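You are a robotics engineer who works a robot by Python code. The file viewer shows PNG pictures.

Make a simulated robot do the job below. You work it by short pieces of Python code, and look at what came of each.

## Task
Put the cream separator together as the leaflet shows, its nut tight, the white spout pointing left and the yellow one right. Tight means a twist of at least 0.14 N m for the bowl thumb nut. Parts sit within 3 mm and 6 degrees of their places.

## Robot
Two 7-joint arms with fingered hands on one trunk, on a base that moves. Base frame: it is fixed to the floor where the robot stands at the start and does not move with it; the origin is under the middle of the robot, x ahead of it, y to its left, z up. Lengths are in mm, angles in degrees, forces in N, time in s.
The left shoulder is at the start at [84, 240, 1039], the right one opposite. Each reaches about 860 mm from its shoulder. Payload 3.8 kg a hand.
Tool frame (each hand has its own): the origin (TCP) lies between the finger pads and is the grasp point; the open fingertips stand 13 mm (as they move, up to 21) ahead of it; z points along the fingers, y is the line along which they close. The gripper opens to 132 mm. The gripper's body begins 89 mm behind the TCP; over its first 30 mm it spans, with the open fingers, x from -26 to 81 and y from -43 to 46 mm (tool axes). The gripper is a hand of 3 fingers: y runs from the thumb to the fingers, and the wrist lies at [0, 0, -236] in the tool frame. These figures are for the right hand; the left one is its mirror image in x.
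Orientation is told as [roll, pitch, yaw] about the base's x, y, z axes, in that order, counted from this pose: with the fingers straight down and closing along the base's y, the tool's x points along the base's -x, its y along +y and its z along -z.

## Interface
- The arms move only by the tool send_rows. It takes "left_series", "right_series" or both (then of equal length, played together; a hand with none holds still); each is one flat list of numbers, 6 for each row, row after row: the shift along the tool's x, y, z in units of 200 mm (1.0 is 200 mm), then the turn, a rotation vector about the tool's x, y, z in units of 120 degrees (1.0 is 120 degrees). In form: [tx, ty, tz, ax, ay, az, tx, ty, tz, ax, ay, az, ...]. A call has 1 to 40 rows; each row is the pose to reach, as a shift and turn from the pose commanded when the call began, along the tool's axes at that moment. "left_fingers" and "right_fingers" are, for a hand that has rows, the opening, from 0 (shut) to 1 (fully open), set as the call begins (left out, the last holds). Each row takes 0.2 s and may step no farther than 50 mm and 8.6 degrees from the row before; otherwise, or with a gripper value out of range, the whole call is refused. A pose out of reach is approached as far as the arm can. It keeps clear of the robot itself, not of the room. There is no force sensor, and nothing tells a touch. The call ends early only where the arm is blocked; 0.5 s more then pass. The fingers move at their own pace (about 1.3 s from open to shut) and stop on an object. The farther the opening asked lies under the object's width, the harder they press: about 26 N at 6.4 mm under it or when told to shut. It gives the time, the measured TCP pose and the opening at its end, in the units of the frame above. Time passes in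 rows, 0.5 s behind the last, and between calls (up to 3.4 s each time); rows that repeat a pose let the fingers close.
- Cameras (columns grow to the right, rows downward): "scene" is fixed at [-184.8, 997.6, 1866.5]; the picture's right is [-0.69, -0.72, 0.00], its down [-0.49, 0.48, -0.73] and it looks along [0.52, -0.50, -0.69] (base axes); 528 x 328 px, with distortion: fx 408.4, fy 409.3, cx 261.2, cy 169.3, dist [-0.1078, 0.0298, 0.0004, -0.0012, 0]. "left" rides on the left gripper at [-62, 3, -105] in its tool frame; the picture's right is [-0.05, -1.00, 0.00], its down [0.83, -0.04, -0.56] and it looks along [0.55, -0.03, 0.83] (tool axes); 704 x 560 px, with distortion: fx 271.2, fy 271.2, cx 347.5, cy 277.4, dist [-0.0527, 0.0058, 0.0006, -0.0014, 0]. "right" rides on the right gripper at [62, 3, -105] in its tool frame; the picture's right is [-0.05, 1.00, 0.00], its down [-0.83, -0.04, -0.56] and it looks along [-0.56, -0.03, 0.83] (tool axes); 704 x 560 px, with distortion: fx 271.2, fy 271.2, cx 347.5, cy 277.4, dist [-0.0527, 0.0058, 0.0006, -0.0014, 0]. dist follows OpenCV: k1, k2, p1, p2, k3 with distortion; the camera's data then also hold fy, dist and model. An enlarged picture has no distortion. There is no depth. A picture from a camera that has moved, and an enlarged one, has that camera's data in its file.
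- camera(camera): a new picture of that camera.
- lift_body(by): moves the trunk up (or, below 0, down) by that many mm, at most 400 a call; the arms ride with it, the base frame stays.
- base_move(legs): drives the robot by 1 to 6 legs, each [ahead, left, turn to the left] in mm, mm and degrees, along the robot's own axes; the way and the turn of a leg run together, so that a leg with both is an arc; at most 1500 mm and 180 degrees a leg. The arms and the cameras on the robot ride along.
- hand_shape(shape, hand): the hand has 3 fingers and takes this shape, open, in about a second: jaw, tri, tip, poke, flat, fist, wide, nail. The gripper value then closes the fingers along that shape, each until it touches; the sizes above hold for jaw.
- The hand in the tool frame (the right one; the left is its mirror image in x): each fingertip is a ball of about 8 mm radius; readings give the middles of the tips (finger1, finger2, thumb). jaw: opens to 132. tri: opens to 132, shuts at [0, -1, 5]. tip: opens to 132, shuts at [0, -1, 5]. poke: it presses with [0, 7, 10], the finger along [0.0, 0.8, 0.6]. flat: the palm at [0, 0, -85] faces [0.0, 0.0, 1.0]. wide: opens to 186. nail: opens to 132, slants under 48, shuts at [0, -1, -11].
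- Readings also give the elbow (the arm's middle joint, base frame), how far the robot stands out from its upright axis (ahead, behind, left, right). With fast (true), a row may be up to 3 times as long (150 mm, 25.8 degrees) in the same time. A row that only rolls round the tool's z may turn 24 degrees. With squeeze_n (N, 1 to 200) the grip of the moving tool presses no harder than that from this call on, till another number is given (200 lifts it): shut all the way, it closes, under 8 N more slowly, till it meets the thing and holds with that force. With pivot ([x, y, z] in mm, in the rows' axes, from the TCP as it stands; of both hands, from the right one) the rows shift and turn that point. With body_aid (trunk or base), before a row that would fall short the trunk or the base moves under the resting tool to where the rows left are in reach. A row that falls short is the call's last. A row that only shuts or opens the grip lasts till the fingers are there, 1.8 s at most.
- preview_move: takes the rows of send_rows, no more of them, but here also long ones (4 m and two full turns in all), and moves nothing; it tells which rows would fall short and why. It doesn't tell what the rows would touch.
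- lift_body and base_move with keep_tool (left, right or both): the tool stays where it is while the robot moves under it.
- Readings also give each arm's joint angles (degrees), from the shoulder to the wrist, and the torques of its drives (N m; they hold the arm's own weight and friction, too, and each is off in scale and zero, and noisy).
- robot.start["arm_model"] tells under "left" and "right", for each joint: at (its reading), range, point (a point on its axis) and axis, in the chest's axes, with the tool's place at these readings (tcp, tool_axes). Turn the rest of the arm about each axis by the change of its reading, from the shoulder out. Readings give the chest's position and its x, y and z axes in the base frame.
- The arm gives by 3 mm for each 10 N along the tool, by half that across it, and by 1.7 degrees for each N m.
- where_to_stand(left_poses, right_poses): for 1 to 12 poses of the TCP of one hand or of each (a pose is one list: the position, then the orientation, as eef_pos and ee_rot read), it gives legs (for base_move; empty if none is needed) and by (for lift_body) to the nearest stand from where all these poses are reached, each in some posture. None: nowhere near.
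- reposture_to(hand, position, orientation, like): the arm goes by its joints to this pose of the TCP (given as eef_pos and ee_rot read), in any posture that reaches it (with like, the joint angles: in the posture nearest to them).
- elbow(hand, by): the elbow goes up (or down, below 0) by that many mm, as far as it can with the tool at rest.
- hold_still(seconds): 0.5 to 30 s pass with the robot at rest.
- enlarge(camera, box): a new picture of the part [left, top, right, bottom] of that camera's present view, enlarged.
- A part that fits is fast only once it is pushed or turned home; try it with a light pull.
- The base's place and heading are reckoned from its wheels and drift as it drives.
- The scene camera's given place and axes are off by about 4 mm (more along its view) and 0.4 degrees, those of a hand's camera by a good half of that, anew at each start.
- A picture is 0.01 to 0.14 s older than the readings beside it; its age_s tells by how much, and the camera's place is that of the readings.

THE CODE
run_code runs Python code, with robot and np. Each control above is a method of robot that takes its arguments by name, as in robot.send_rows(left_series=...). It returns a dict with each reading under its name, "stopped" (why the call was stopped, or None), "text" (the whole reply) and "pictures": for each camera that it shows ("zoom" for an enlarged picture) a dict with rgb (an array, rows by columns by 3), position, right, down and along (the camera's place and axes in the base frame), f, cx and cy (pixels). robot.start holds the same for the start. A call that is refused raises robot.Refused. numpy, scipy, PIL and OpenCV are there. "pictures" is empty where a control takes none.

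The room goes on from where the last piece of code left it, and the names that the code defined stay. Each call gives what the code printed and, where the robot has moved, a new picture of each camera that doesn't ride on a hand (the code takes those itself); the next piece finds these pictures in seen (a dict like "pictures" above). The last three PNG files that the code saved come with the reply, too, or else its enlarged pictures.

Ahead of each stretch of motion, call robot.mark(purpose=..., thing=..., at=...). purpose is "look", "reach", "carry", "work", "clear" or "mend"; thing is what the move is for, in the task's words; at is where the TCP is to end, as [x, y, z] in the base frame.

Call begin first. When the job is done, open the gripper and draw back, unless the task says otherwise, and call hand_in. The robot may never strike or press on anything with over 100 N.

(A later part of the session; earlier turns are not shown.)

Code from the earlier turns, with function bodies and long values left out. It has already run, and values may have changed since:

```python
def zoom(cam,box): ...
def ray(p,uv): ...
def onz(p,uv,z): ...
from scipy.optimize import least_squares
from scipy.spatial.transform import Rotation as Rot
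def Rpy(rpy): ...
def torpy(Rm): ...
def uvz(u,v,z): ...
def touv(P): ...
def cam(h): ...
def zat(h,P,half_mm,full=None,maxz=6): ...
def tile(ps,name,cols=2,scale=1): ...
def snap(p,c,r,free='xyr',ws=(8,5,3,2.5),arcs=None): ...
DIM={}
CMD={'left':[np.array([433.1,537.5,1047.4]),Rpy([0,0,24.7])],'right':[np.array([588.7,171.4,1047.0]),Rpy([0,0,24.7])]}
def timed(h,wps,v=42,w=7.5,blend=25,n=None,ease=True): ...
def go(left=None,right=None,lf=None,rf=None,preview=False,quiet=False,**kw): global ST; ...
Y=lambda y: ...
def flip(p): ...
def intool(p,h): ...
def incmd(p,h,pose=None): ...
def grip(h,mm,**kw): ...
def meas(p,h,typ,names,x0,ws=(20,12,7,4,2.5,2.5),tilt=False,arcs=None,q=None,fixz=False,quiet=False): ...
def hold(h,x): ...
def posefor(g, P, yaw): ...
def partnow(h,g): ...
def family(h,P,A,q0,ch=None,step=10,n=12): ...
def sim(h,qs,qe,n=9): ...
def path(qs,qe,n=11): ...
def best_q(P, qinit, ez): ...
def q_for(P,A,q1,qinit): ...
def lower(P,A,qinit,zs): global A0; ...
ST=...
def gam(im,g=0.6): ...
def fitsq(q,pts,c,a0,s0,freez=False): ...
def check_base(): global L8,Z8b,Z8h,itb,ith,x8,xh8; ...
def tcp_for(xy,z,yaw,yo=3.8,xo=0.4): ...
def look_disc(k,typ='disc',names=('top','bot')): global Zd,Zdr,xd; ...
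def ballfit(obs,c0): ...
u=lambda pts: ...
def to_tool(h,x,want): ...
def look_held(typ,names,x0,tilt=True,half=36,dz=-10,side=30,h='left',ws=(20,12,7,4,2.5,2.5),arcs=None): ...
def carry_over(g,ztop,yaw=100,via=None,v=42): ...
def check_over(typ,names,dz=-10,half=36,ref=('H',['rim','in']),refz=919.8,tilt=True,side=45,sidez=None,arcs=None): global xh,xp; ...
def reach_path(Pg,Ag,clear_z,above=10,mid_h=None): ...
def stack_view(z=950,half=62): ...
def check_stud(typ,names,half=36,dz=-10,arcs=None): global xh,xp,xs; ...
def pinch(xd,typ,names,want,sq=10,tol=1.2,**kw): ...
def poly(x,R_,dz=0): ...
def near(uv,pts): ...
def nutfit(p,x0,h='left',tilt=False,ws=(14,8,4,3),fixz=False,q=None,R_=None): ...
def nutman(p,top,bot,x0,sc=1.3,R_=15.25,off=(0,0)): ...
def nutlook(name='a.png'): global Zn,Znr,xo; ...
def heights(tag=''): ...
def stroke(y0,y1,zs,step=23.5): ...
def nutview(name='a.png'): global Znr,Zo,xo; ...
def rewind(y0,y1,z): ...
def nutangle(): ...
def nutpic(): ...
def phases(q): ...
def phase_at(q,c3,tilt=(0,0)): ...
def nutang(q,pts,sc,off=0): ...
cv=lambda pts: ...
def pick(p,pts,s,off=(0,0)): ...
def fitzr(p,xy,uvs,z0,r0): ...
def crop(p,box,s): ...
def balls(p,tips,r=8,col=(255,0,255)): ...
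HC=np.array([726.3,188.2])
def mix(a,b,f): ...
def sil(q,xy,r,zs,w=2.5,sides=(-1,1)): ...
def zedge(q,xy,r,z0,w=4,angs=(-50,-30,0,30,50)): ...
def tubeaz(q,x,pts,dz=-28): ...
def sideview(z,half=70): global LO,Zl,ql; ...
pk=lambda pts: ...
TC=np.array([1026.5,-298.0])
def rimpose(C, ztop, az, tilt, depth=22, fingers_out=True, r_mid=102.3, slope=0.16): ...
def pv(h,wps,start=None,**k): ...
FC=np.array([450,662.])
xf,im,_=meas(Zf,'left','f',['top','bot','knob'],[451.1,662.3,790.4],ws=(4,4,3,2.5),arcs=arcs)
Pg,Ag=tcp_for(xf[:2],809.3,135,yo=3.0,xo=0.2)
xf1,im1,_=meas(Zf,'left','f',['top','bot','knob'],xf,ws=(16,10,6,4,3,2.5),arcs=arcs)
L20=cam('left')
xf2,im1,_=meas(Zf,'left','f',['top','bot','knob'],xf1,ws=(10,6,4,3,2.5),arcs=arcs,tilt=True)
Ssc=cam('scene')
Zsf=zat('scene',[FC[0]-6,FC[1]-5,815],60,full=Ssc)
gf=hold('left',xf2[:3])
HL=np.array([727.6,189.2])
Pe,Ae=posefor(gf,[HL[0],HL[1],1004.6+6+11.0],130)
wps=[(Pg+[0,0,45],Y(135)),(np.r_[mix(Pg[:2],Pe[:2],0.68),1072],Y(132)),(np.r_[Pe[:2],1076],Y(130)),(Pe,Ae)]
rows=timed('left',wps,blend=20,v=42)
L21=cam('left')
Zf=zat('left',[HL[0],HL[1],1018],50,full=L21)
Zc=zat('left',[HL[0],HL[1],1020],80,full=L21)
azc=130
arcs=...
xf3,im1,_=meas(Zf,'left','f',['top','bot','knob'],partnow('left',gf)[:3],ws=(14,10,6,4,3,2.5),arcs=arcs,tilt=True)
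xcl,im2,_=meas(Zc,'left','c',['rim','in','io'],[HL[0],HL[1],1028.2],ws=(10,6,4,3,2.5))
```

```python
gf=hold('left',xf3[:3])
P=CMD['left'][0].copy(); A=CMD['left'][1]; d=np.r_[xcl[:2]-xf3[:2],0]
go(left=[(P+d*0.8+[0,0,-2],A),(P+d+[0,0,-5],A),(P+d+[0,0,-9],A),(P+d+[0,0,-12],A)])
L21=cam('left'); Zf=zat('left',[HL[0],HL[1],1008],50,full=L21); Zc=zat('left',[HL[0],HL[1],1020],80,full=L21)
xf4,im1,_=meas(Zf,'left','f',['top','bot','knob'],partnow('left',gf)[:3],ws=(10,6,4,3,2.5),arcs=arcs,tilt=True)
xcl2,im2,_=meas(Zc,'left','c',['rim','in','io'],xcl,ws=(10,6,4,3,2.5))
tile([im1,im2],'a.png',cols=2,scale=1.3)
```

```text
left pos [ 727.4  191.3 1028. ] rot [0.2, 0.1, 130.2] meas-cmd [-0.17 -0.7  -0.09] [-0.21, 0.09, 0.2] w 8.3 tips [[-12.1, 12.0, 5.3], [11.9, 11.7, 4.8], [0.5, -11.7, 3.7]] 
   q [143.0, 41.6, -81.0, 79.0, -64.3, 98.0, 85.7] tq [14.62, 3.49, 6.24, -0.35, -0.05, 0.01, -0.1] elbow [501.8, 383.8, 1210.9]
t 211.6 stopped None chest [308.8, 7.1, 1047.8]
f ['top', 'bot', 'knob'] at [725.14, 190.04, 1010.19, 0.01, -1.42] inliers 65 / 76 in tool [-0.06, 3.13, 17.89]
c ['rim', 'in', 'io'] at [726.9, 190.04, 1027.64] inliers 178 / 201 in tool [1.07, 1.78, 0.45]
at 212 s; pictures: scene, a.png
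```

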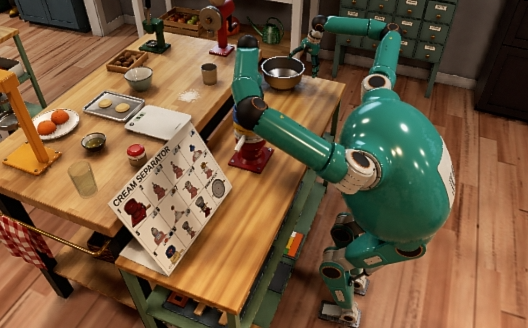

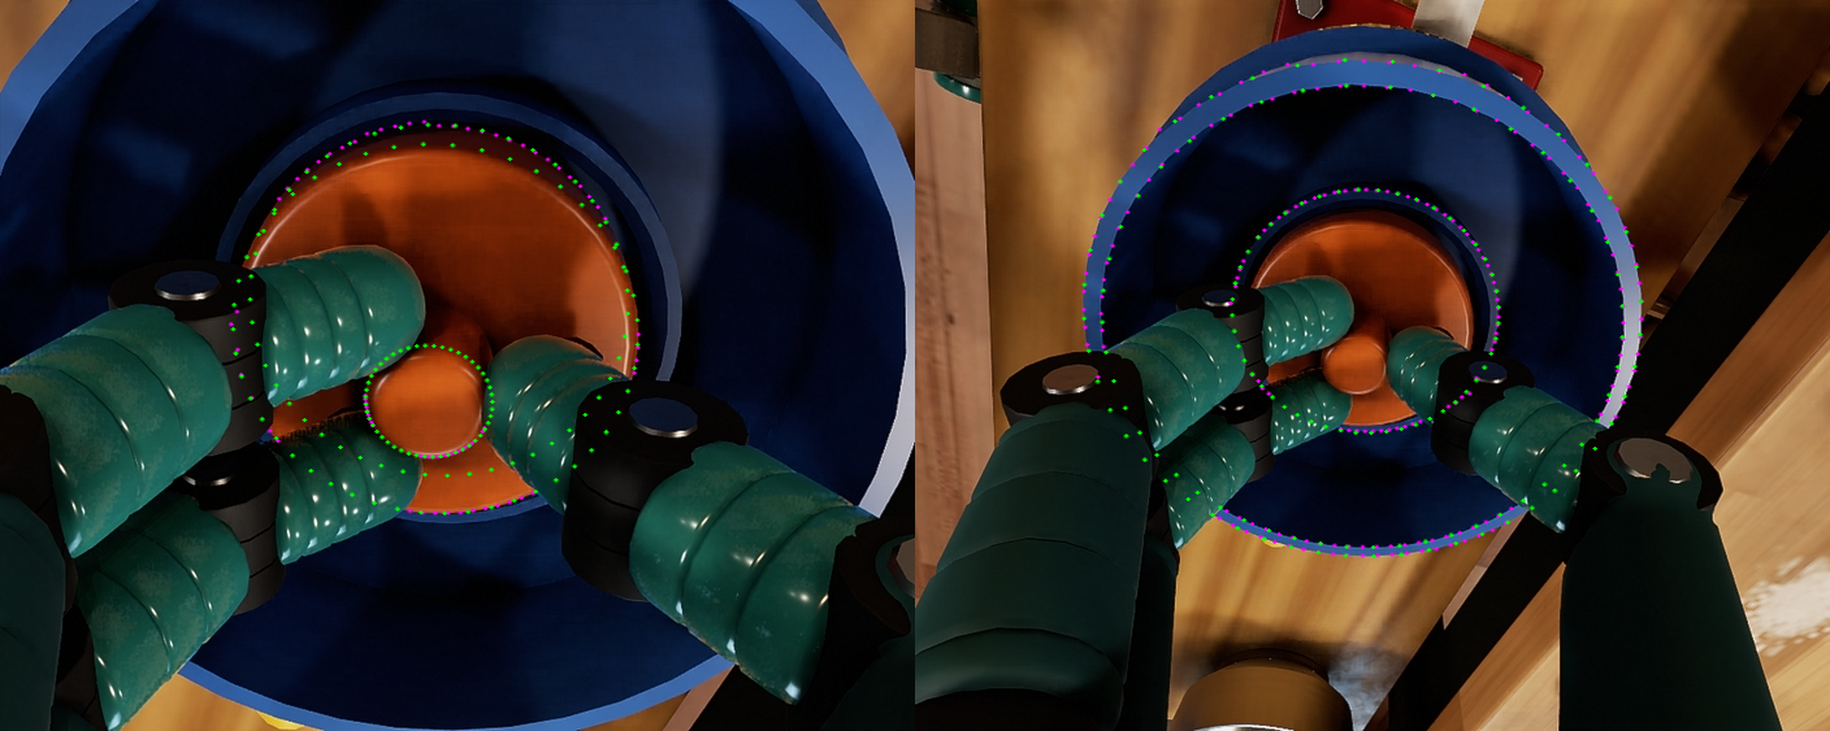

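```python
P=CMD['left'][0].copy(); A=CMD['left'][1]; d=np.r_[(xcl2[:2]-xf4[:2])*0.6,0]
go(left=[(P+d+[0,0,-1.5],A),(P+d+[0,0,-3.8],A)])
L21=cam('left'); Zf=zat('left',[HL[0],HL[1],1006],50,full=L21); Zc=zat('left',[HL[0],HL[1],1020],80,full=L21)
xf5,im1,_=meas(Zf,'left','f',['top','bot','knob'],partnow('left',gf)[:3],ws=(10,6,4,3,2.5),arcs=arcs,tilt=True)
xcl3,im2,_=meas(Zc,'left','c',['rim','in','io'],xcl2,ws=(10,6,4,3,2.5))
print('float - chamber',xf5[:3]-xcl3)
tile([im1,im2],'a.png',cols=2,scale=1.3)
```

```text
left pos [ 727.   192.2 1023.6] rot [0.2, 0.2, 130.2] meas-cmd [-1.63  0.2  -0.69] [-0.28, 0.02, 0.2] w 8.3 tips [[-12.1, 12.0, 5.3], [11.9, 11.7, 4.8], [0.5, -11.7, 3.7]] 
   q [142.6, 41.5, -81.1, 79.0, -64.5, 97.7, 85.7] tq [14.55, 3.6, 6.15, -0.37, -0.07, 0.05, -0.16] elbow [501.2, 384.0, 1206.7]
t 212.4 stopped None chest [308.8, 7.1, 1047.8]
f ['top', 'bot', 'knob'] at [726.11, 190.17, 1006.61, -0.11, -1.32] inliers 60 / 76 in tool [-0.22, 3.11, 17.67]
c ['rim', 'in', 'io'] at [726.62, 190.37, 1027.84] inliers 182 / 203 in tool [-0.05, 2.58, -3.56]
float - chamber [ -0.51  -0.21 -21.23]
at 212 s; pictures: scene, a.png
```

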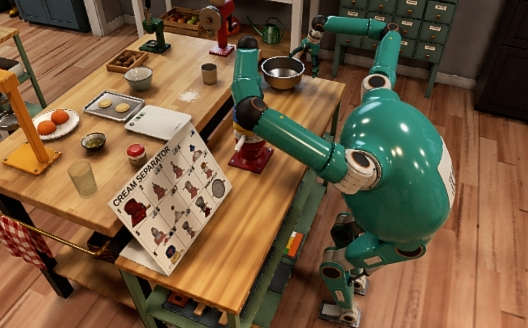

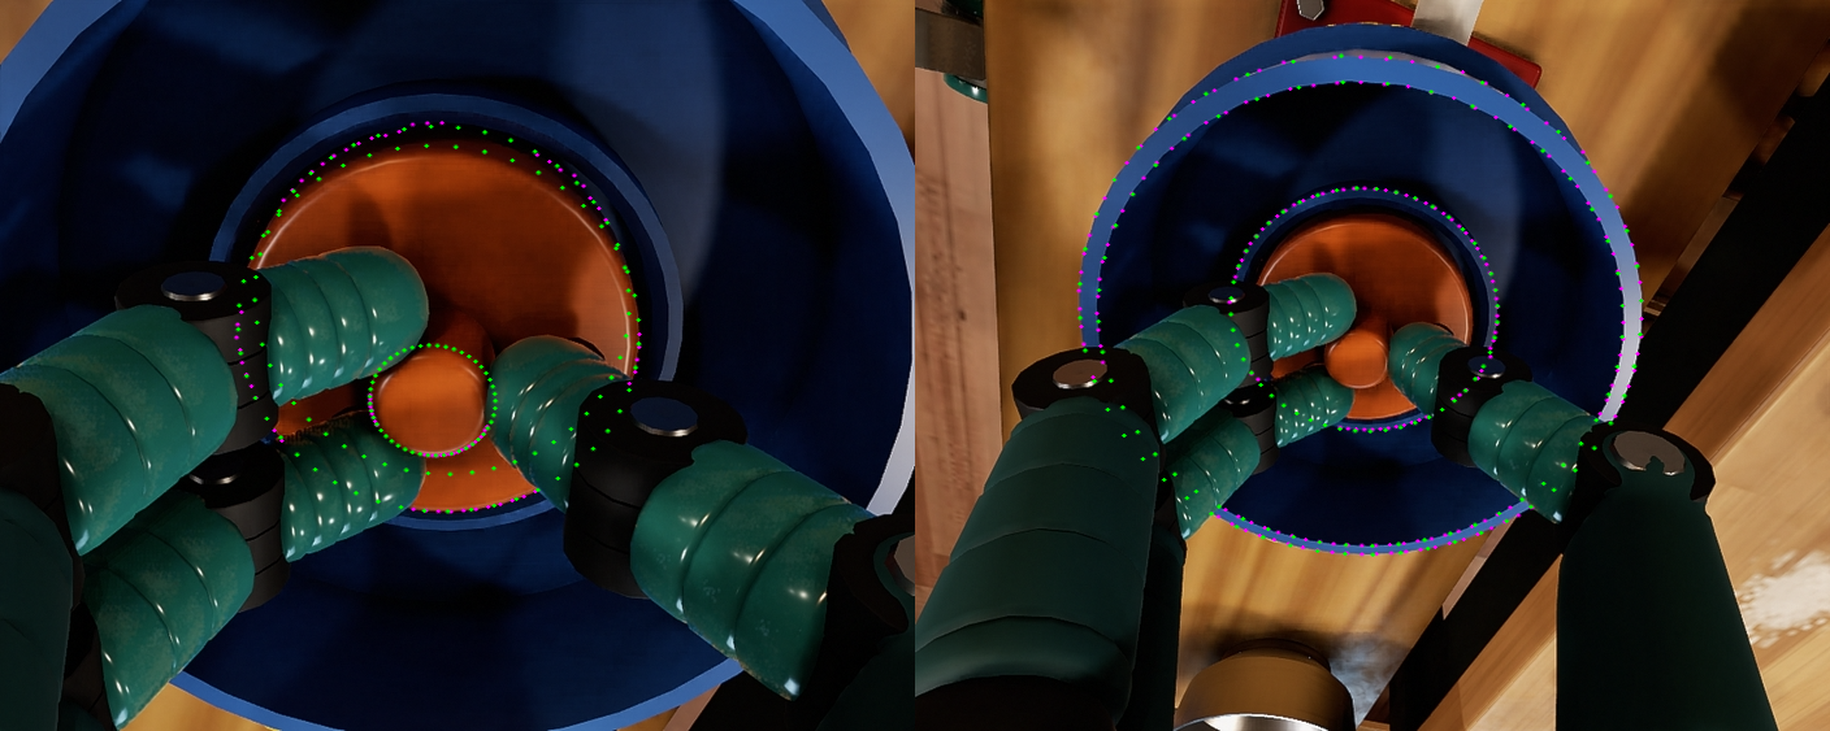

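```python
qq=intool(Zc,'left')
def onx(q,uv,x):
    d=ray(q,uv); t=(x-q['position'][0])/d[:,0]; return q['position']+d*t[:,None]
print('finger pins',onx(qq,pick(qq,[(1219,295),(1079,374)],1.3,(915,0)),-21.5))
print('thumb pins',onx(qq,pick(qq,[(1486,368),(1649,451)],1.3,(915,0)),-10.5))
Rt=zat('right',[TC[0],TC[1],850],150,full=cam('right'))
DIM.update({'t.rim':np.array([879.0,103.8]),'t.in':np.array([879.0,100.8]),'t.knee':np.array([818.7,90.2]),'t.floor':np.array([796.0,54.0])})
R16=cam('right'); Rt=zoom('right',[40,0,460,340])
xt,im,_=meas(Rt,'right','t',['rim','in'],[TC[0],TC[1],879.],ws=(8,5,4,3,2.5))
q=incmd(Rt,'right')
for n in ('knee','floor'):
    x_,e_,s=snap(q,[xt[0],xt[1],DIM['t.'+n][0]+xt[2]-879],DIM['t.'+n][1],free='zr',ws=(8,5,3,2.5)); print(n,x_,s,len(e_))
tile([im],'a.png',cols=1,scale=1.5)
def twohand(C,ztop,az,tilt,fl,fr,depth=20):
    return rimpose(C,ztop,az,tilt,depth,fingers_out=fl),rimpose(C,ztop,az+180,tilt,depth,fingers_out=fr)
def lst(p): return [float(v) for v in p[0]]+[float(v) for v in torpy(p[1])]
for a1,a2 in((134,94),(114,114),(124,104)):
  for fl,fr in((False,False),(True,False),(False,True),(True,True)):
    L1_,R1_=twohand(xt[:2],879,a1,12,fl,fr); L2_,R2_=twohand(HC,1145,a2,12,fl,fr); L3_,R3_=twohand(HC,1120,a2,12,fl,fr)
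    try:
        r=robot.where_to_stand(left_poses=[lst(L1_),lst(L2_),lst(L3_)],right_poses=[lst(R1_),lst(R2_),lst(R3_)]); print(a1,a2,fl,fr,r['text'][:200])
    except Exception as ex: print(a1,a2,fl,fr,'X',ex)
```

```text
finger pins [[-21.5   29.15 -13.29]
 [-21.5   41.49 -42.3 ]]
thumb pins [[-10.5  -21.64 -16.44]
 [-10.5  -43.9  -40.05]]
t ['rim', 'in'] at [1027.69, -298.51, 878.52] inliers 58 / 113 in tool [0.71, -92.9, 72.75]
knee [1027.69 -298.51  814.29   91.73] 0.5157027010075343 50
floor [1027.69 -298.51  797.72   53.07] 0.5341335277107523 29
134 94 False False legs: None
by: None
134 94 True False legs: None
by: None
134 94 False True legs: None
by: None
134 94 True True legs: None
by: None
114 114 False False legs: None
by: None
114 114 True False legs: None
by: None
114 114 False True legs: None
by: None
114 114 True True legs: None
by: None
124 104 False False legs: None
by: None
124 104 True False legs: None
by: None
124 104 False True legs: None
by: None
124 104 True True legs: None
by: None
at 212 s; pictures: scene, a.png
```

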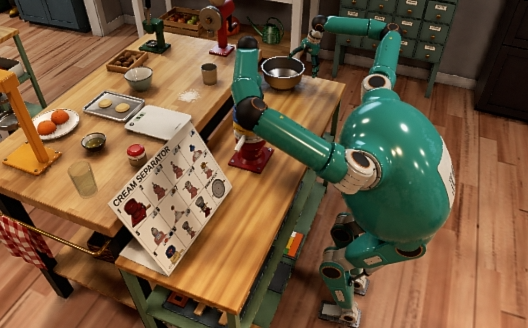

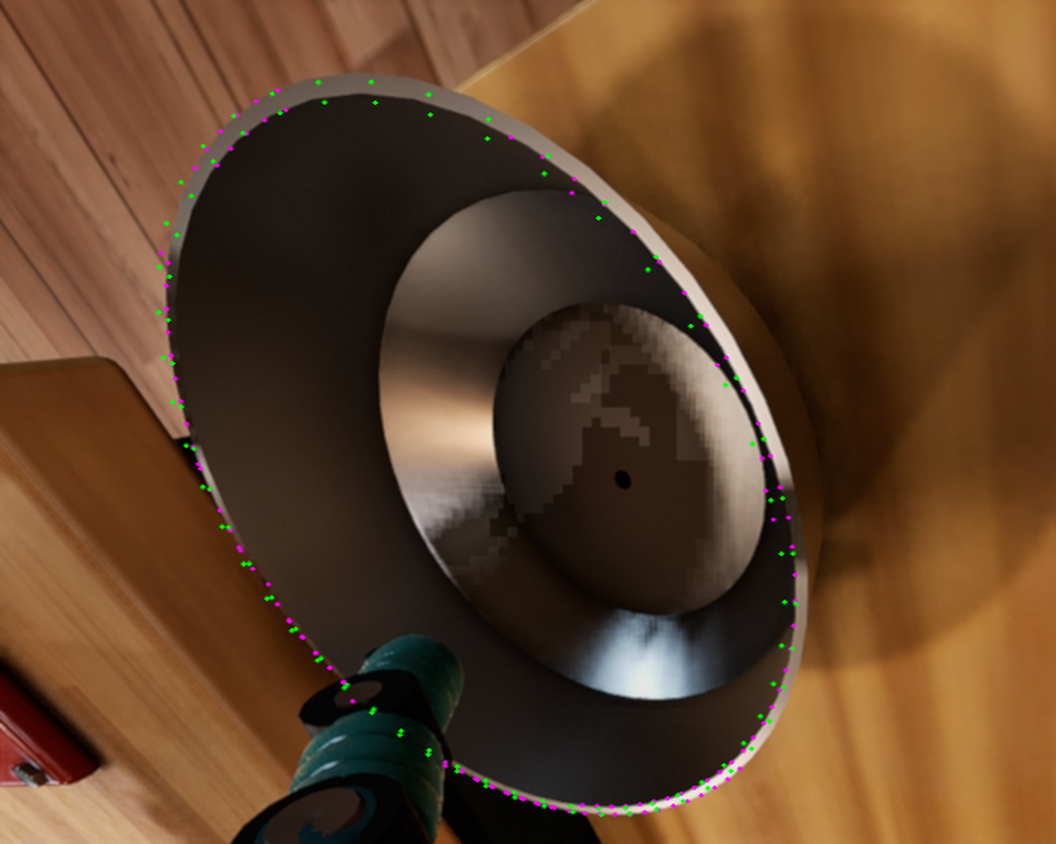

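```python
q=incmd(Rt,'right')
rim=pick(q,[(365,73),(270,92),(205,152),(167,270),(180,410),(240,555),(330,675),(480,782),(615,815),(730,775),(795,680),(806,580),(775,420),(690,270),(600,175),(480,97)],1.5)
knee=pick(q,[(540,190),(450,212),(395,285),(380,380),(400,480),(460,590),(560,673),(660,699),(740,680)],1.5)
floor=pick(q,[(600,303),(530,325),(493,420),(520,520),(590,592),(665,615),(735,585),(766,505)],1.5)
hole=pick(q,[(622,479)],1.5)
def f(y):
    o=[]
    for pts,z,r in((rim,y[2],103.8),(knee,y[3],y[4]),(floor,y[5],y[6])):
        P=onz(q,pts,z); o+=list(np.hypot(P[:,0]-y[0],P[:,1]-y[1])-r)
    o+=list(onz(q,hole,y[5])[0,:2]-y[:2]); return np.array(o)
s=least_squares(f,[1027,-298,879,818,90,796,54]); print(s.x,np.std(s.fun))
xt,im,_=meas(Rt,'right','t',['rim'],s.x[:3],ws=(3,3,2.5,2.5))
x_,e_,sd=snap(q,xt,100.8,free='zr',ws=(3,2.5,2)); print('inner',x_,sd,len(e_))
for n,z,r in (('knee',s.x[3],s.x[4]),('floor',s.x[5],s.x[6])):
    x_,e_,sd=snap(q,[xt[0],xt[1],z],r,free='zr',ws=(3,2.5)); print(n,x_,sd,len(e_))
tile([im],'a.png',cols=1,scale=1.5)
```

```text
[1024.36 -299.83  879.37  816.19   91.59  789.53   62.08] 0.7671896008277181
t ['rim'] at [1024.6, -299.91, 878.08] inliers 60 / 85 in tool [1.55, -89.64, 72.16]
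inner [1024.6  -299.91  878.29  100.51] 0.49151421726232636 66
knee [1024.6  -299.91  816.3    91.86] 0.5006499627855534 57
floor [1024.6  -299.91  789.88   62.1 ] 0.3029451903273681 74
at 212 s; pictures: a.png
```

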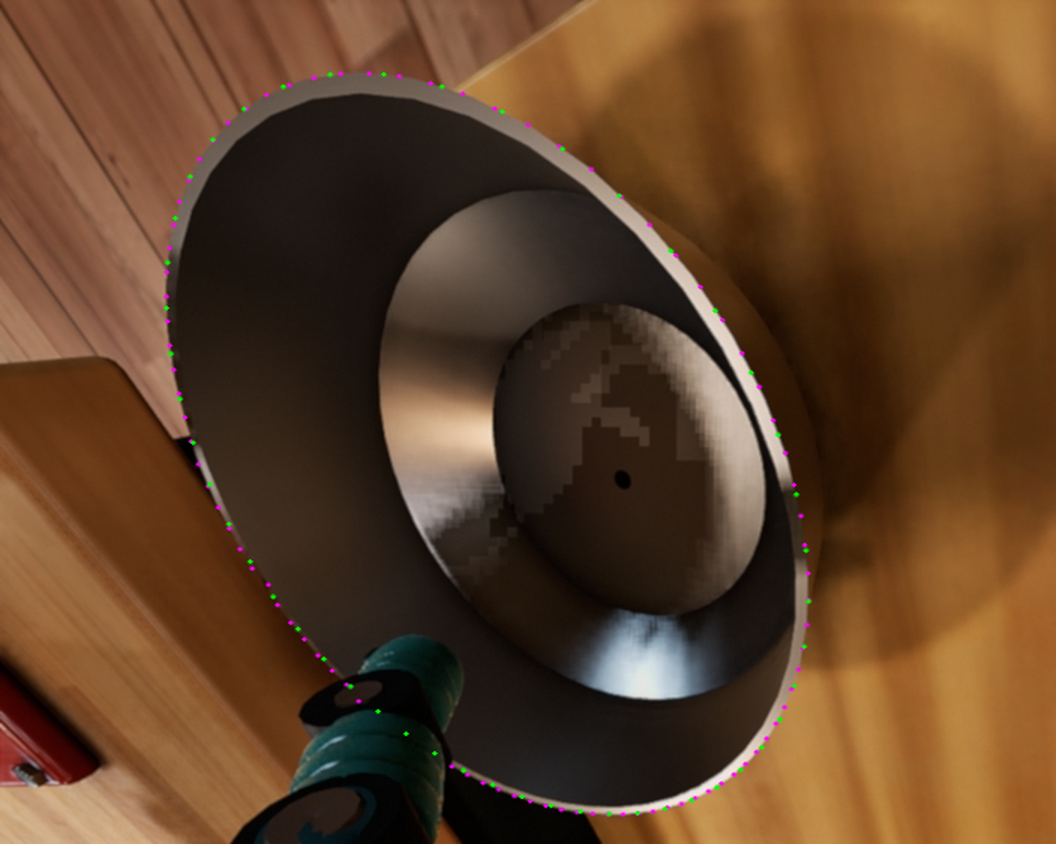

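```python
DIM.update({'t.rim':np.array([880.0,103.8]),'t.in':np.array([880.0,100.5]),'t.knee':np.array([818.2,91.9]),'t.floor':np.array([791.8,62.1]),'t.foot':np.array([778.2,65.2])})
TC=xt[:2].copy(); ZT=xt[2]
def rimgrip(C,ztop,az,tilt,depth=36,along=0):
    e=np.array([np.cos(np.radians(az)),np.sin(np.radians(az)),0]); t=np.cross([0,0,1.],e)
    A=Rot.from_rotvec(t*np.radians(tilt)).as_matrix()@Y(az-90); dd=depth-along
    M=np.r_[C,ztop-dd]+e*(102.15-0.139*dd)
    return M-A@np.array([0,0.3,4.5]),A
P=CMD['left'][0].copy(); A=CMD['left'][1].copy()
obs=(uvz(668,110,990),Rpy([0,40,131]))
rel=[(P,A),(P,A)]
rowsL=rel+timed('left',[(np.r_[P[:2],1068],A),(np.r_[mix(P[:2],obs[0][:2],0.5),1062],Rpy([0,18,130.5])),obs],blend=20,v=42)
for p,a in rowsL: print(np.round(p).tolist(),np.round(torpy(a)).tolist(),'d',round(np.linalg.norm(p[:2]-HC)))
for az,az2 in ((190,225),(185,235),(180,221)):
    g1=rimgrip(TC,ZT,az,32); g0=rimgrip(TC,ZT,az,32,along=48); g2=rimgrip(HC,1121.6,az2,32)
    rowsR=timed('right',[g0,g1],v=18,w=6,blend=10)
    sv=[CMD['right'][0].copy(),CMD['right'][1].copy()]; CMD['right']=list(g1)
    more=pv('right',[(g1[0]+[0,0,80],g1[1]),(np.r_[mix(g1[0][:2],g2[0][:2],0.55),g2[0][2]+25],g2[1]),(g2[0]+[0,0,25],g2[1]),g2],v=60,w=10); CMD['right']=sv
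    R_=[tuple(sv)]*(len(rowsL)-len(rowsR))+rowsR
    print(az,az2,len(rowsR),np.round(g1[0],1),np.round(g2[0],1))
    r=go(left=rowsL,right=R_+more,preview=True)
print(ST['text'][ST['text'].find('left joints allow'):][:160])
print([ (j['range']) for j in robot.start['arm_model']['right']['joints']] if 'joints' in robot.start['arm_model']['right'] else robot.start['arm_model']['right'].keys())
```

```text
[729.0, 192.0, 1024.0] [0.0, 0.0, 130.0] d 4
[729.0, 192.0, 1024.0] [0.0, 0.0, 130.0] d 4
[729.0, 192.0, 1039.0] [0.0, 0.0, 130.0] d 4
[723.0, 198.0, 1065.0] [-0.0, 1.0, 130.0] d 10
[699.0, 224.0, 1066.0] [-0.0, 6.0, 130.0] d 45
[675.0, 251.0, 1064.0] [-0.0, 12.0, 130.0] d 81
[651.0, 278.0, 1061.0] [-0.0, 17.0, 130.0] d 117
[629.0, 302.0, 1046.0] [-0.0, 23.0, 131.0] d 150
[608.0, 326.0, 1027.0] [-0.0, 29.0, 131.0] d 182
[587.0, 349.0, 1009.0] [-0.0, 34.0, 131.0] d 213
[573.0, 364.0, 996.0] [-0.0, 38.0, 131.0] d 234
[566.0, 372.0, 990.0] [-0.0, 40.0, 131.0] d 244
190 225 7 [ 926.8 -317.1  846.1] [ 656.1  118.  1089.6]
24 rows: every row is in reach
left fingertips at the last pose, as now bent (base frame): [[552.0, 369.0, 978.0], [564.0, 355.0, 994.0], [576.0, 378.0, 987.0]]
right fingertips at the last pose, as now bent (base frame): [[622.0, 68.0, 1046.0], [605.0, 85.0, 1045.0], [702.0, 165.0, 1126.0]]
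185 235 8 [ 925.7 -308.6  846.1] [ 669.4  106.9 1089.6]
23 rows: every row is in reach
left fingertips at the last pose, as now bent (base frame): [[552.0, 369.0, 978.0], [564.0, 355.0, 994.0], [576.0, 378.0, 987.0]]
right fingertips at the last pose, as now bent (base frame): [[644.0, 51.0, 1046.0], [625.0, 66.0, 1045.0], [707.0, 161.0, 1126.0]]
180 221 8 [ 925.3 -299.9  846.1] [ 651.4  123.1 1089.6]
23 rows: every row is in reach
left fingertips at the last pose, as now bent (base frame): [[552.0, 369.0, 978.0], [564.0, 355.0, 994.0], [576.0, 378.0, 987.0]]
right fingertips at the last pose, as now bent (base frame): [[613.0, 75.0, 1046.0], [598.0, 94.0, 1045.0], [701.0, 167.0, 1126.0]]
left joints allow a turn about the tool's z of: [260.0, -90.0]
trunk travel left (down, up): [-348.0, 134.0]
robot x, y, heading: [263.2, -14.7, 24.8]
stands ou
dict_keys(['at', 'range', 'point', 'axis', 'slides', 'tcp', 'tool_axes'])
at 212 s; pictures: scene
```

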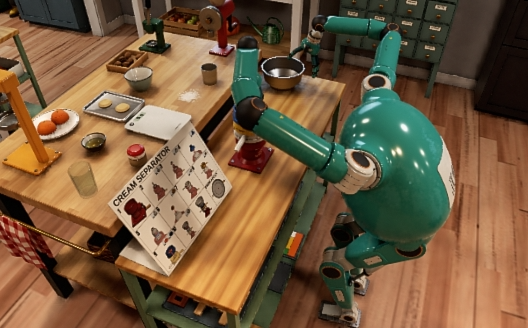

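```python
AZ=185
g1=rimgrip(TC,ZT,AZ,32); g0=rimgrip(TC,ZT,AZ,32,along=50)
rowsR=timed('right',[g0,g1],v=18,w=6,blend=10)
R_=[tuple(CMD['right'])]*(len(rowsL)-len(rowsR))+rowsR
for p,a in rowsR: print(np.round(p).tolist(),np.round(torpy(a)).tolist())
robot.mark(purpose='clear',thing='float',at=[float(v) for v in obs[0]])
robot.mark(purpose='reach',thing='tank',at=[float(v) for v in g1[0]])
go(left=rowsL,right=R_,lf=36,rf=46,squeeze_n=200)
R17=cam('right'); Ssc=cam('scene'); Zs=zat('scene',[HC[0]-9,HC[1]-7,1000],70,full=Ssc); Zt=zoom('scene',[250,42,338,97])
LO=cam('left')
tile([R17,flip(LO),Zs,Zt],'a.png',cols=2,scale=1.3)
```

```text
[918.0, -316.0, 916.0] [-20.0, 0.0, 99.0]
[919.0, -314.0, 910.0] [-24.0, 0.0, 98.0]
[919.0, -311.0, 902.0] [-28.0, 0.0, 96.0]
[920.0, -309.0, 891.0] [-32.0, 0.0, 95.0]
[922.0, -309.0, 876.0] [-32.0, 0.0, 95.0]
[924.0, -309.0, 861.0] [-32.0, 0.0, 95.0]
[925.0, -309.0, 851.0] [-32.0, 0.0, 95.0]
[926.0, -309.0, 846.0] [-32.0, 0.0, 95.0]
left pos [564.  371.8 988.8] rot [-0.6, 40.1, 130.9] meas-cmd [-1.51 -0.39 -1.2 ] [0.23, -0.41, 0.29] w 36.6 tips [[-12.4, 26.2, 5.2], [12.5, 24.8, 5.3], [0.1, -27.4, 4.2]] 
   q [114.2, 111.8, -71.0, 124.3, -45.6, 59.6, 50.8] tq [5.71, 0.69, 6.28, -0.12, 0.16, -0.29, -0.09] elbow [169.0, 536.5, 1145.8]
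right pos [ 924.8 -308.1  845.7] rot [-31.7, 0.2, 94.9] meas-cmd [-0.9   0.46 -0.35] [-0.23, 0.28, -0.1] w 46.0 tips [[11.5, 31.2, 5.3], [-12.0, 31.5, 4.4], [0.0, -31.3, 4.5]] 
   q [106.1, 123.4, -94.7, 117.0, 75.8, -45.6, -131.6] tq [3.67, 4.03, 6.95, -1.34, -0.25, 0.24, 0.01] elbow [565.4, -474.2, 1147.9]
t 216.9 stopped None chest [308.9, 7.1, 1047.8]
at 217 s; pictures: scene, a.png
```

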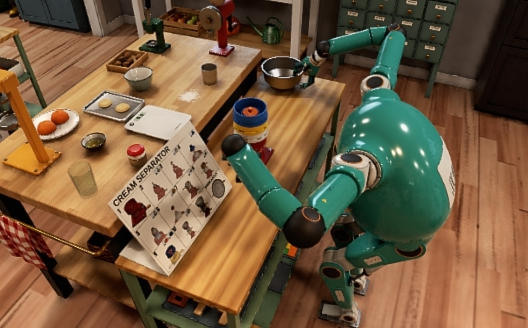

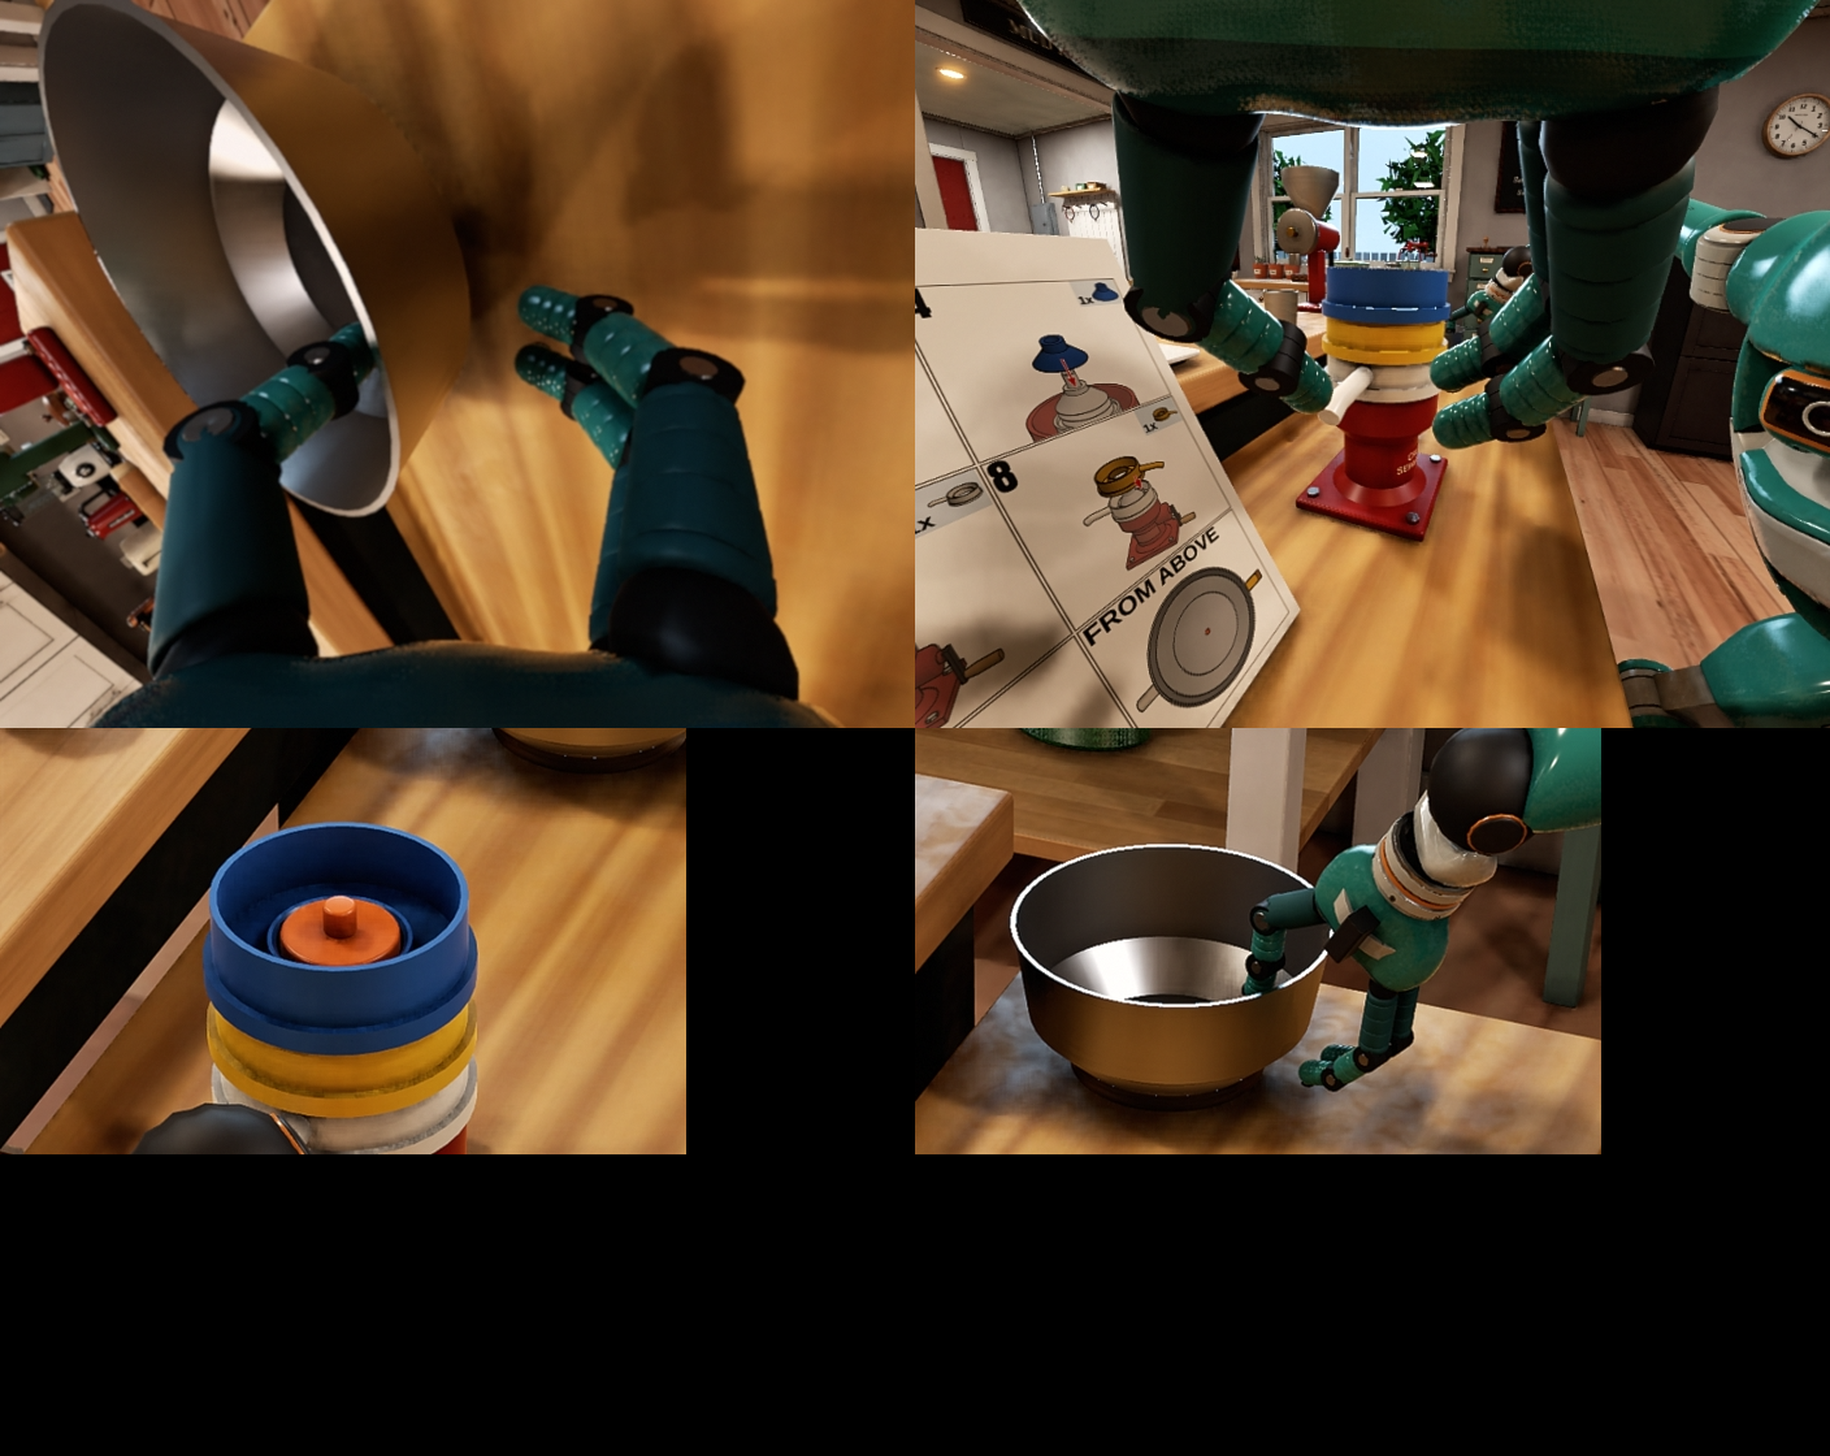

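```python
def tankR(x0,full=None,ws=(8,5,4,3,2.5),tilt=True):
    p=zoom('right',[10,0,400,410]); 
    x,im,it=meas(p,'right','t',['rim','in','knee'],x0,ws=ws,tilt=tilt); return x,im,p
def tankS(x0,box,ws=(6,4,3,2,1.5)):
    p=zoom('scene',box); x,im,it=meas(p,'right','t',['rim','in'],x0,ws=ws,tilt=True,q=p); return x,im,p
xt1,im,Rt=tankR([TC[0],TC[1],879.5,0,0])
xs1,ims,_=tankS([1017,-307,879.5,0,0],[250,42,338,97])
def wallcheck(x):
    A=Rot.from_rotvec(np.radians([x[3],x[4],0])).as_matrix(); out=[]
    for t in ST['right_fingertips']+[[0,0.3,4.5]]:
        p=A.T@(CMD['right'][0]+CMD['right'][1]@np.array(t)-x[:3]); out.append((round(np.hypot(p[0],p[1])-(102.15+0.139*p[2]),1),round(p[2],1)))
    print('tips: off the wall mid-plane, below rim',out)
wallcheck(xt1)
tile([im,ims],'a.png',cols=2,scale=1.3)
```

```text
t ['rim', 'in', 'knee'] at [1025.04, -300.57, 880.66, 0.3, -0.29] inliers 176 / 218 in tool [0.7, -102.85, 23.47]
t ['rim', 'in'] at [1022.59, -312.87, 874.92, -0.03, 0.01] inliers 147 / 151 in tool [12.74, -96.83, 26.47]
tips: off the wall mid-plane, below rim [(np.float64(29.6), np.float64(-54.9)), (np.float64(30.4), np.float64(-54.4)), (np.float64(-28.3), np.float64(-21.4)), (np.float64(0.9), np.float64(-38.0))]
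at 217 s; pictures: a.png
```

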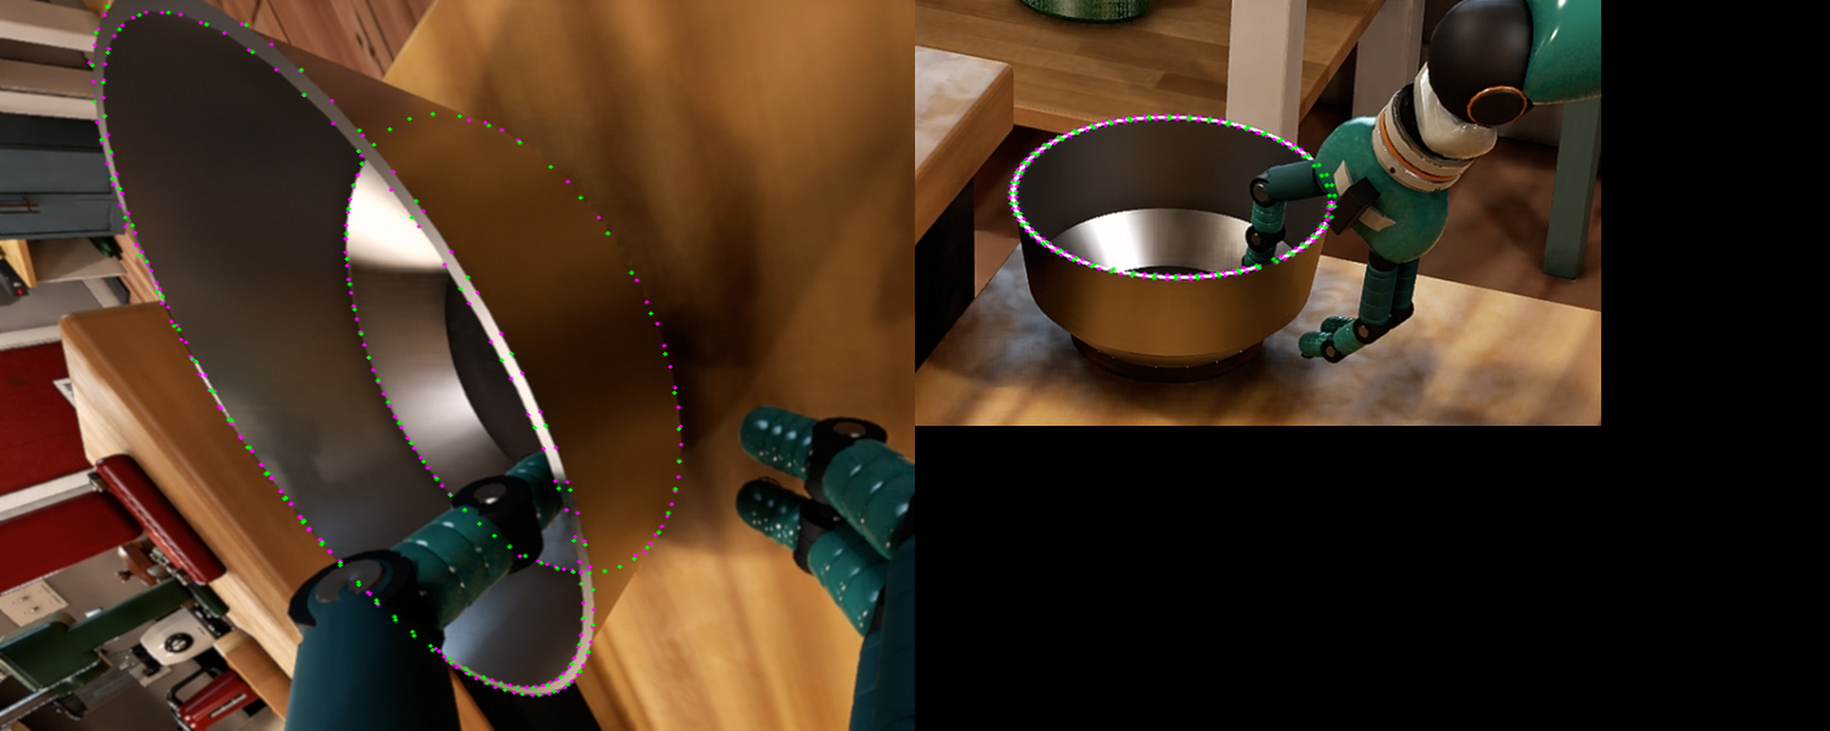

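```python
grip('right',0,squeeze_n=200)
xt2,im,Rt=tankR(xt1)
xs2,ims,_=tankS(xs1,[250,42,338,97])
wallcheck(xt2)
Zg=zoom('right',[200,170,440,370])
tile([im,ims,Zg],'a.png',cols=2,scale=1.3)
```

```text
right pos [ 924.7 -308.   845.6] rot [-31.7, 0.0, 94.9] meas-cmd [-1.    0.56 -0.45] [-0.03, 0.3, -0.1] w 3.3 tips [[11.9, 3.2, 3.3], [-11.8, 4.0, 4.2], [-0.1, -10.4, 3.0]] 
   q [106.1, 123.5, -94.7, 116.9, 76.2, -45.4, -132.0] tq [2.91, 4.64, 6.43, -1.29, -0.21, 0.19, 0.06] elbow [565.4, -474.2, 1147.9]
t 219.4 stopped None chest [309.0, 7.2, 1047.8]
t ['rim', 'in', 'knee'] at [1023.44, -301.34, 881.04, 0.31, -0.5] inliers 159 / 199 in tool [1.32, -101.64, 22.26]
t ['rim', 'in'] at [1020.33, -312.57, 875.62, -0.02, 0.01] inliers 145 / 146 in tool [12.24, -95.31, 24.69]
tips: off the wall mid-plane, below rim [(np.float64(3.1), np.float64(-38.5)), (np.float64(3.8), np.float64(-39.8)), (np.float64(-9.9), np.float64(-31.2)), (np.float64(-0.6), np.float64(-38.1))]
at 219 s; pictures: scene, a.png
```

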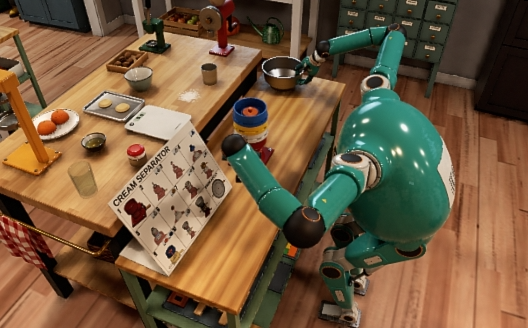

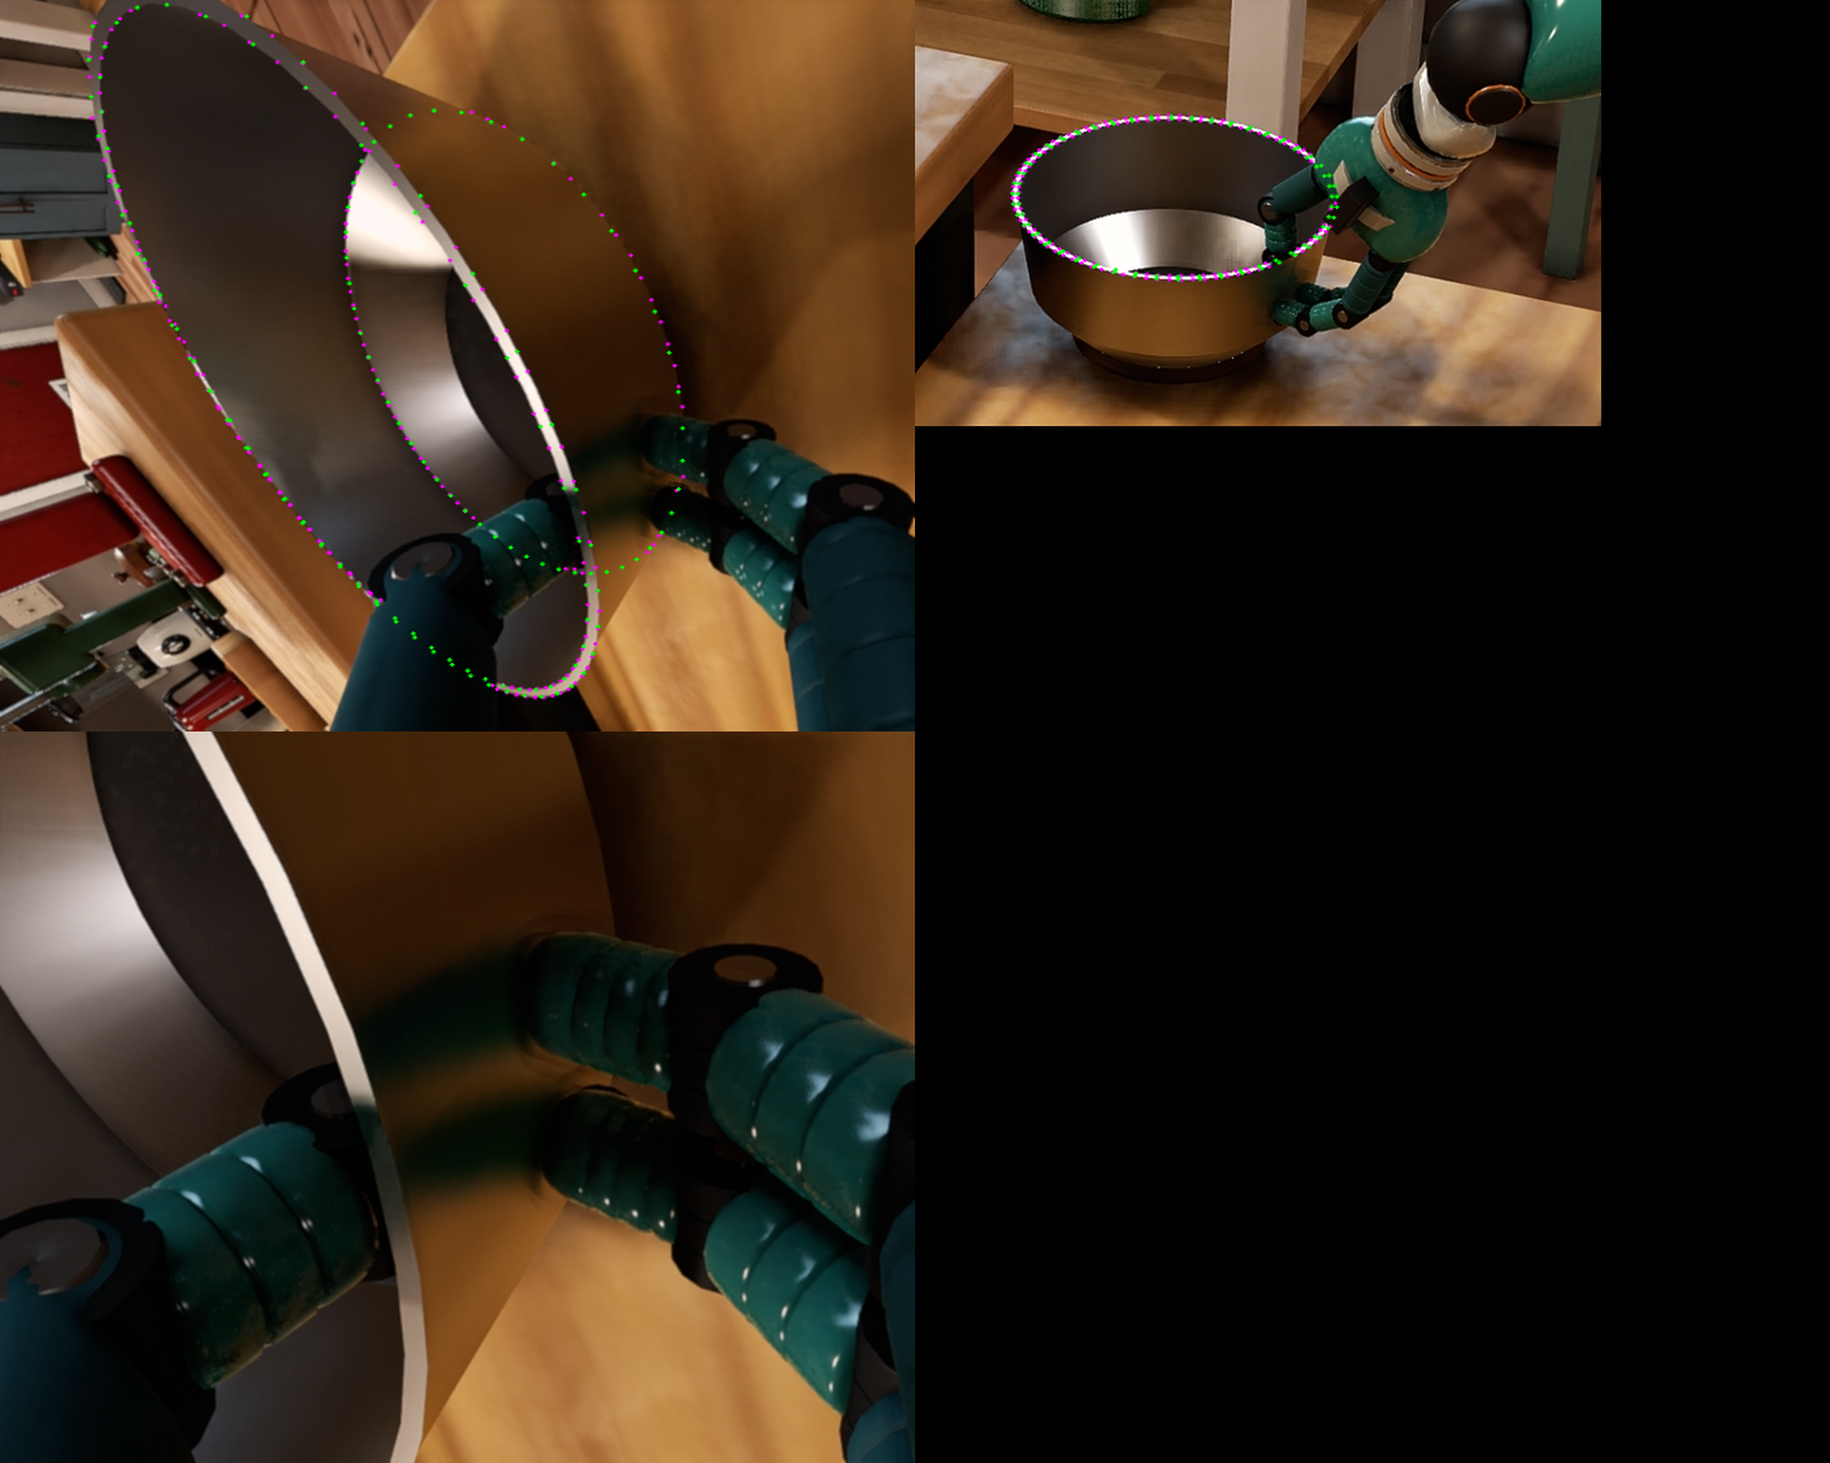

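```python
gt=hold('right',xt2)
g2=rimgrip(HC,1121.6,230,32)
robot.mark(purpose='carry',thing='tank',at=[float(v) for v in g2[0]])
P=CMD['right'][0].copy(); A=CMD['right'][1].copy()
go(right=[(P+[0,0,dz],A) for dz in (3,7,11,15)])
xs3,ims,_=tankS(xs2+[0,0,10,0,0],[250,42,338,97],ws=(14,10,6,4,3,2,1.5))
x0=partnow('right',gt); x0[3:]=xs3[3:]
xt3,im,Rt=tankR(x0,ws=(20,14,8,5,4,3,2.5))
wallcheck(xt3)
Zg=zoom('right',[200,170,440,370])
tile([im,ims,Zg],'a.png',cols=2,scale=1.3)
```

```text
right pos [ 924.7 -306.8  859.8] rot [-31.9, 0.0, 94.9] meas-cmd [-1.    1.76 -1.25] [-0.01, 0.1, -0.1] w 2.6 tips [[11.7, 4.4, 4.0], [-11.8, 4.0, 4.2], [-0.4, -12.9, 2.3]] 
   q [109.4, 124.4, -94.8, 117.1, 77.7, -48.2, -133.6] tq [4.88, 4.14, 8.8, -1.7, -0.75, 1.03, 0.05] elbow [558.9, -475.1, 1143.9]
t 220.9 stopped None chest [308.4, 6.8, 1047.3]
t ['rim', 'in'] at [1022.08, -314.13, 884.16, 0.82, 3.23] inliers 129 / 142 in tool [13.95, -93.26, 31.02]
t ['rim', 'in', 'knee'] at [1021.08, -303.83, 896.01, 1.84, 4.8] inliers 61 / 112 in tool [3.6, -99.46, 20.92]
tips: off the wall mid-plane, below rim [(np.float64(-1.5), np.float64(-48.0)), (np.float64(-1.4), np.float64(-48.9)), (np.float64(-16.4), np.float64(-36.8)), (np.float64(-5.8), np.float64(-46.4))]
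at 221 s; pictures: scene, a.png
```

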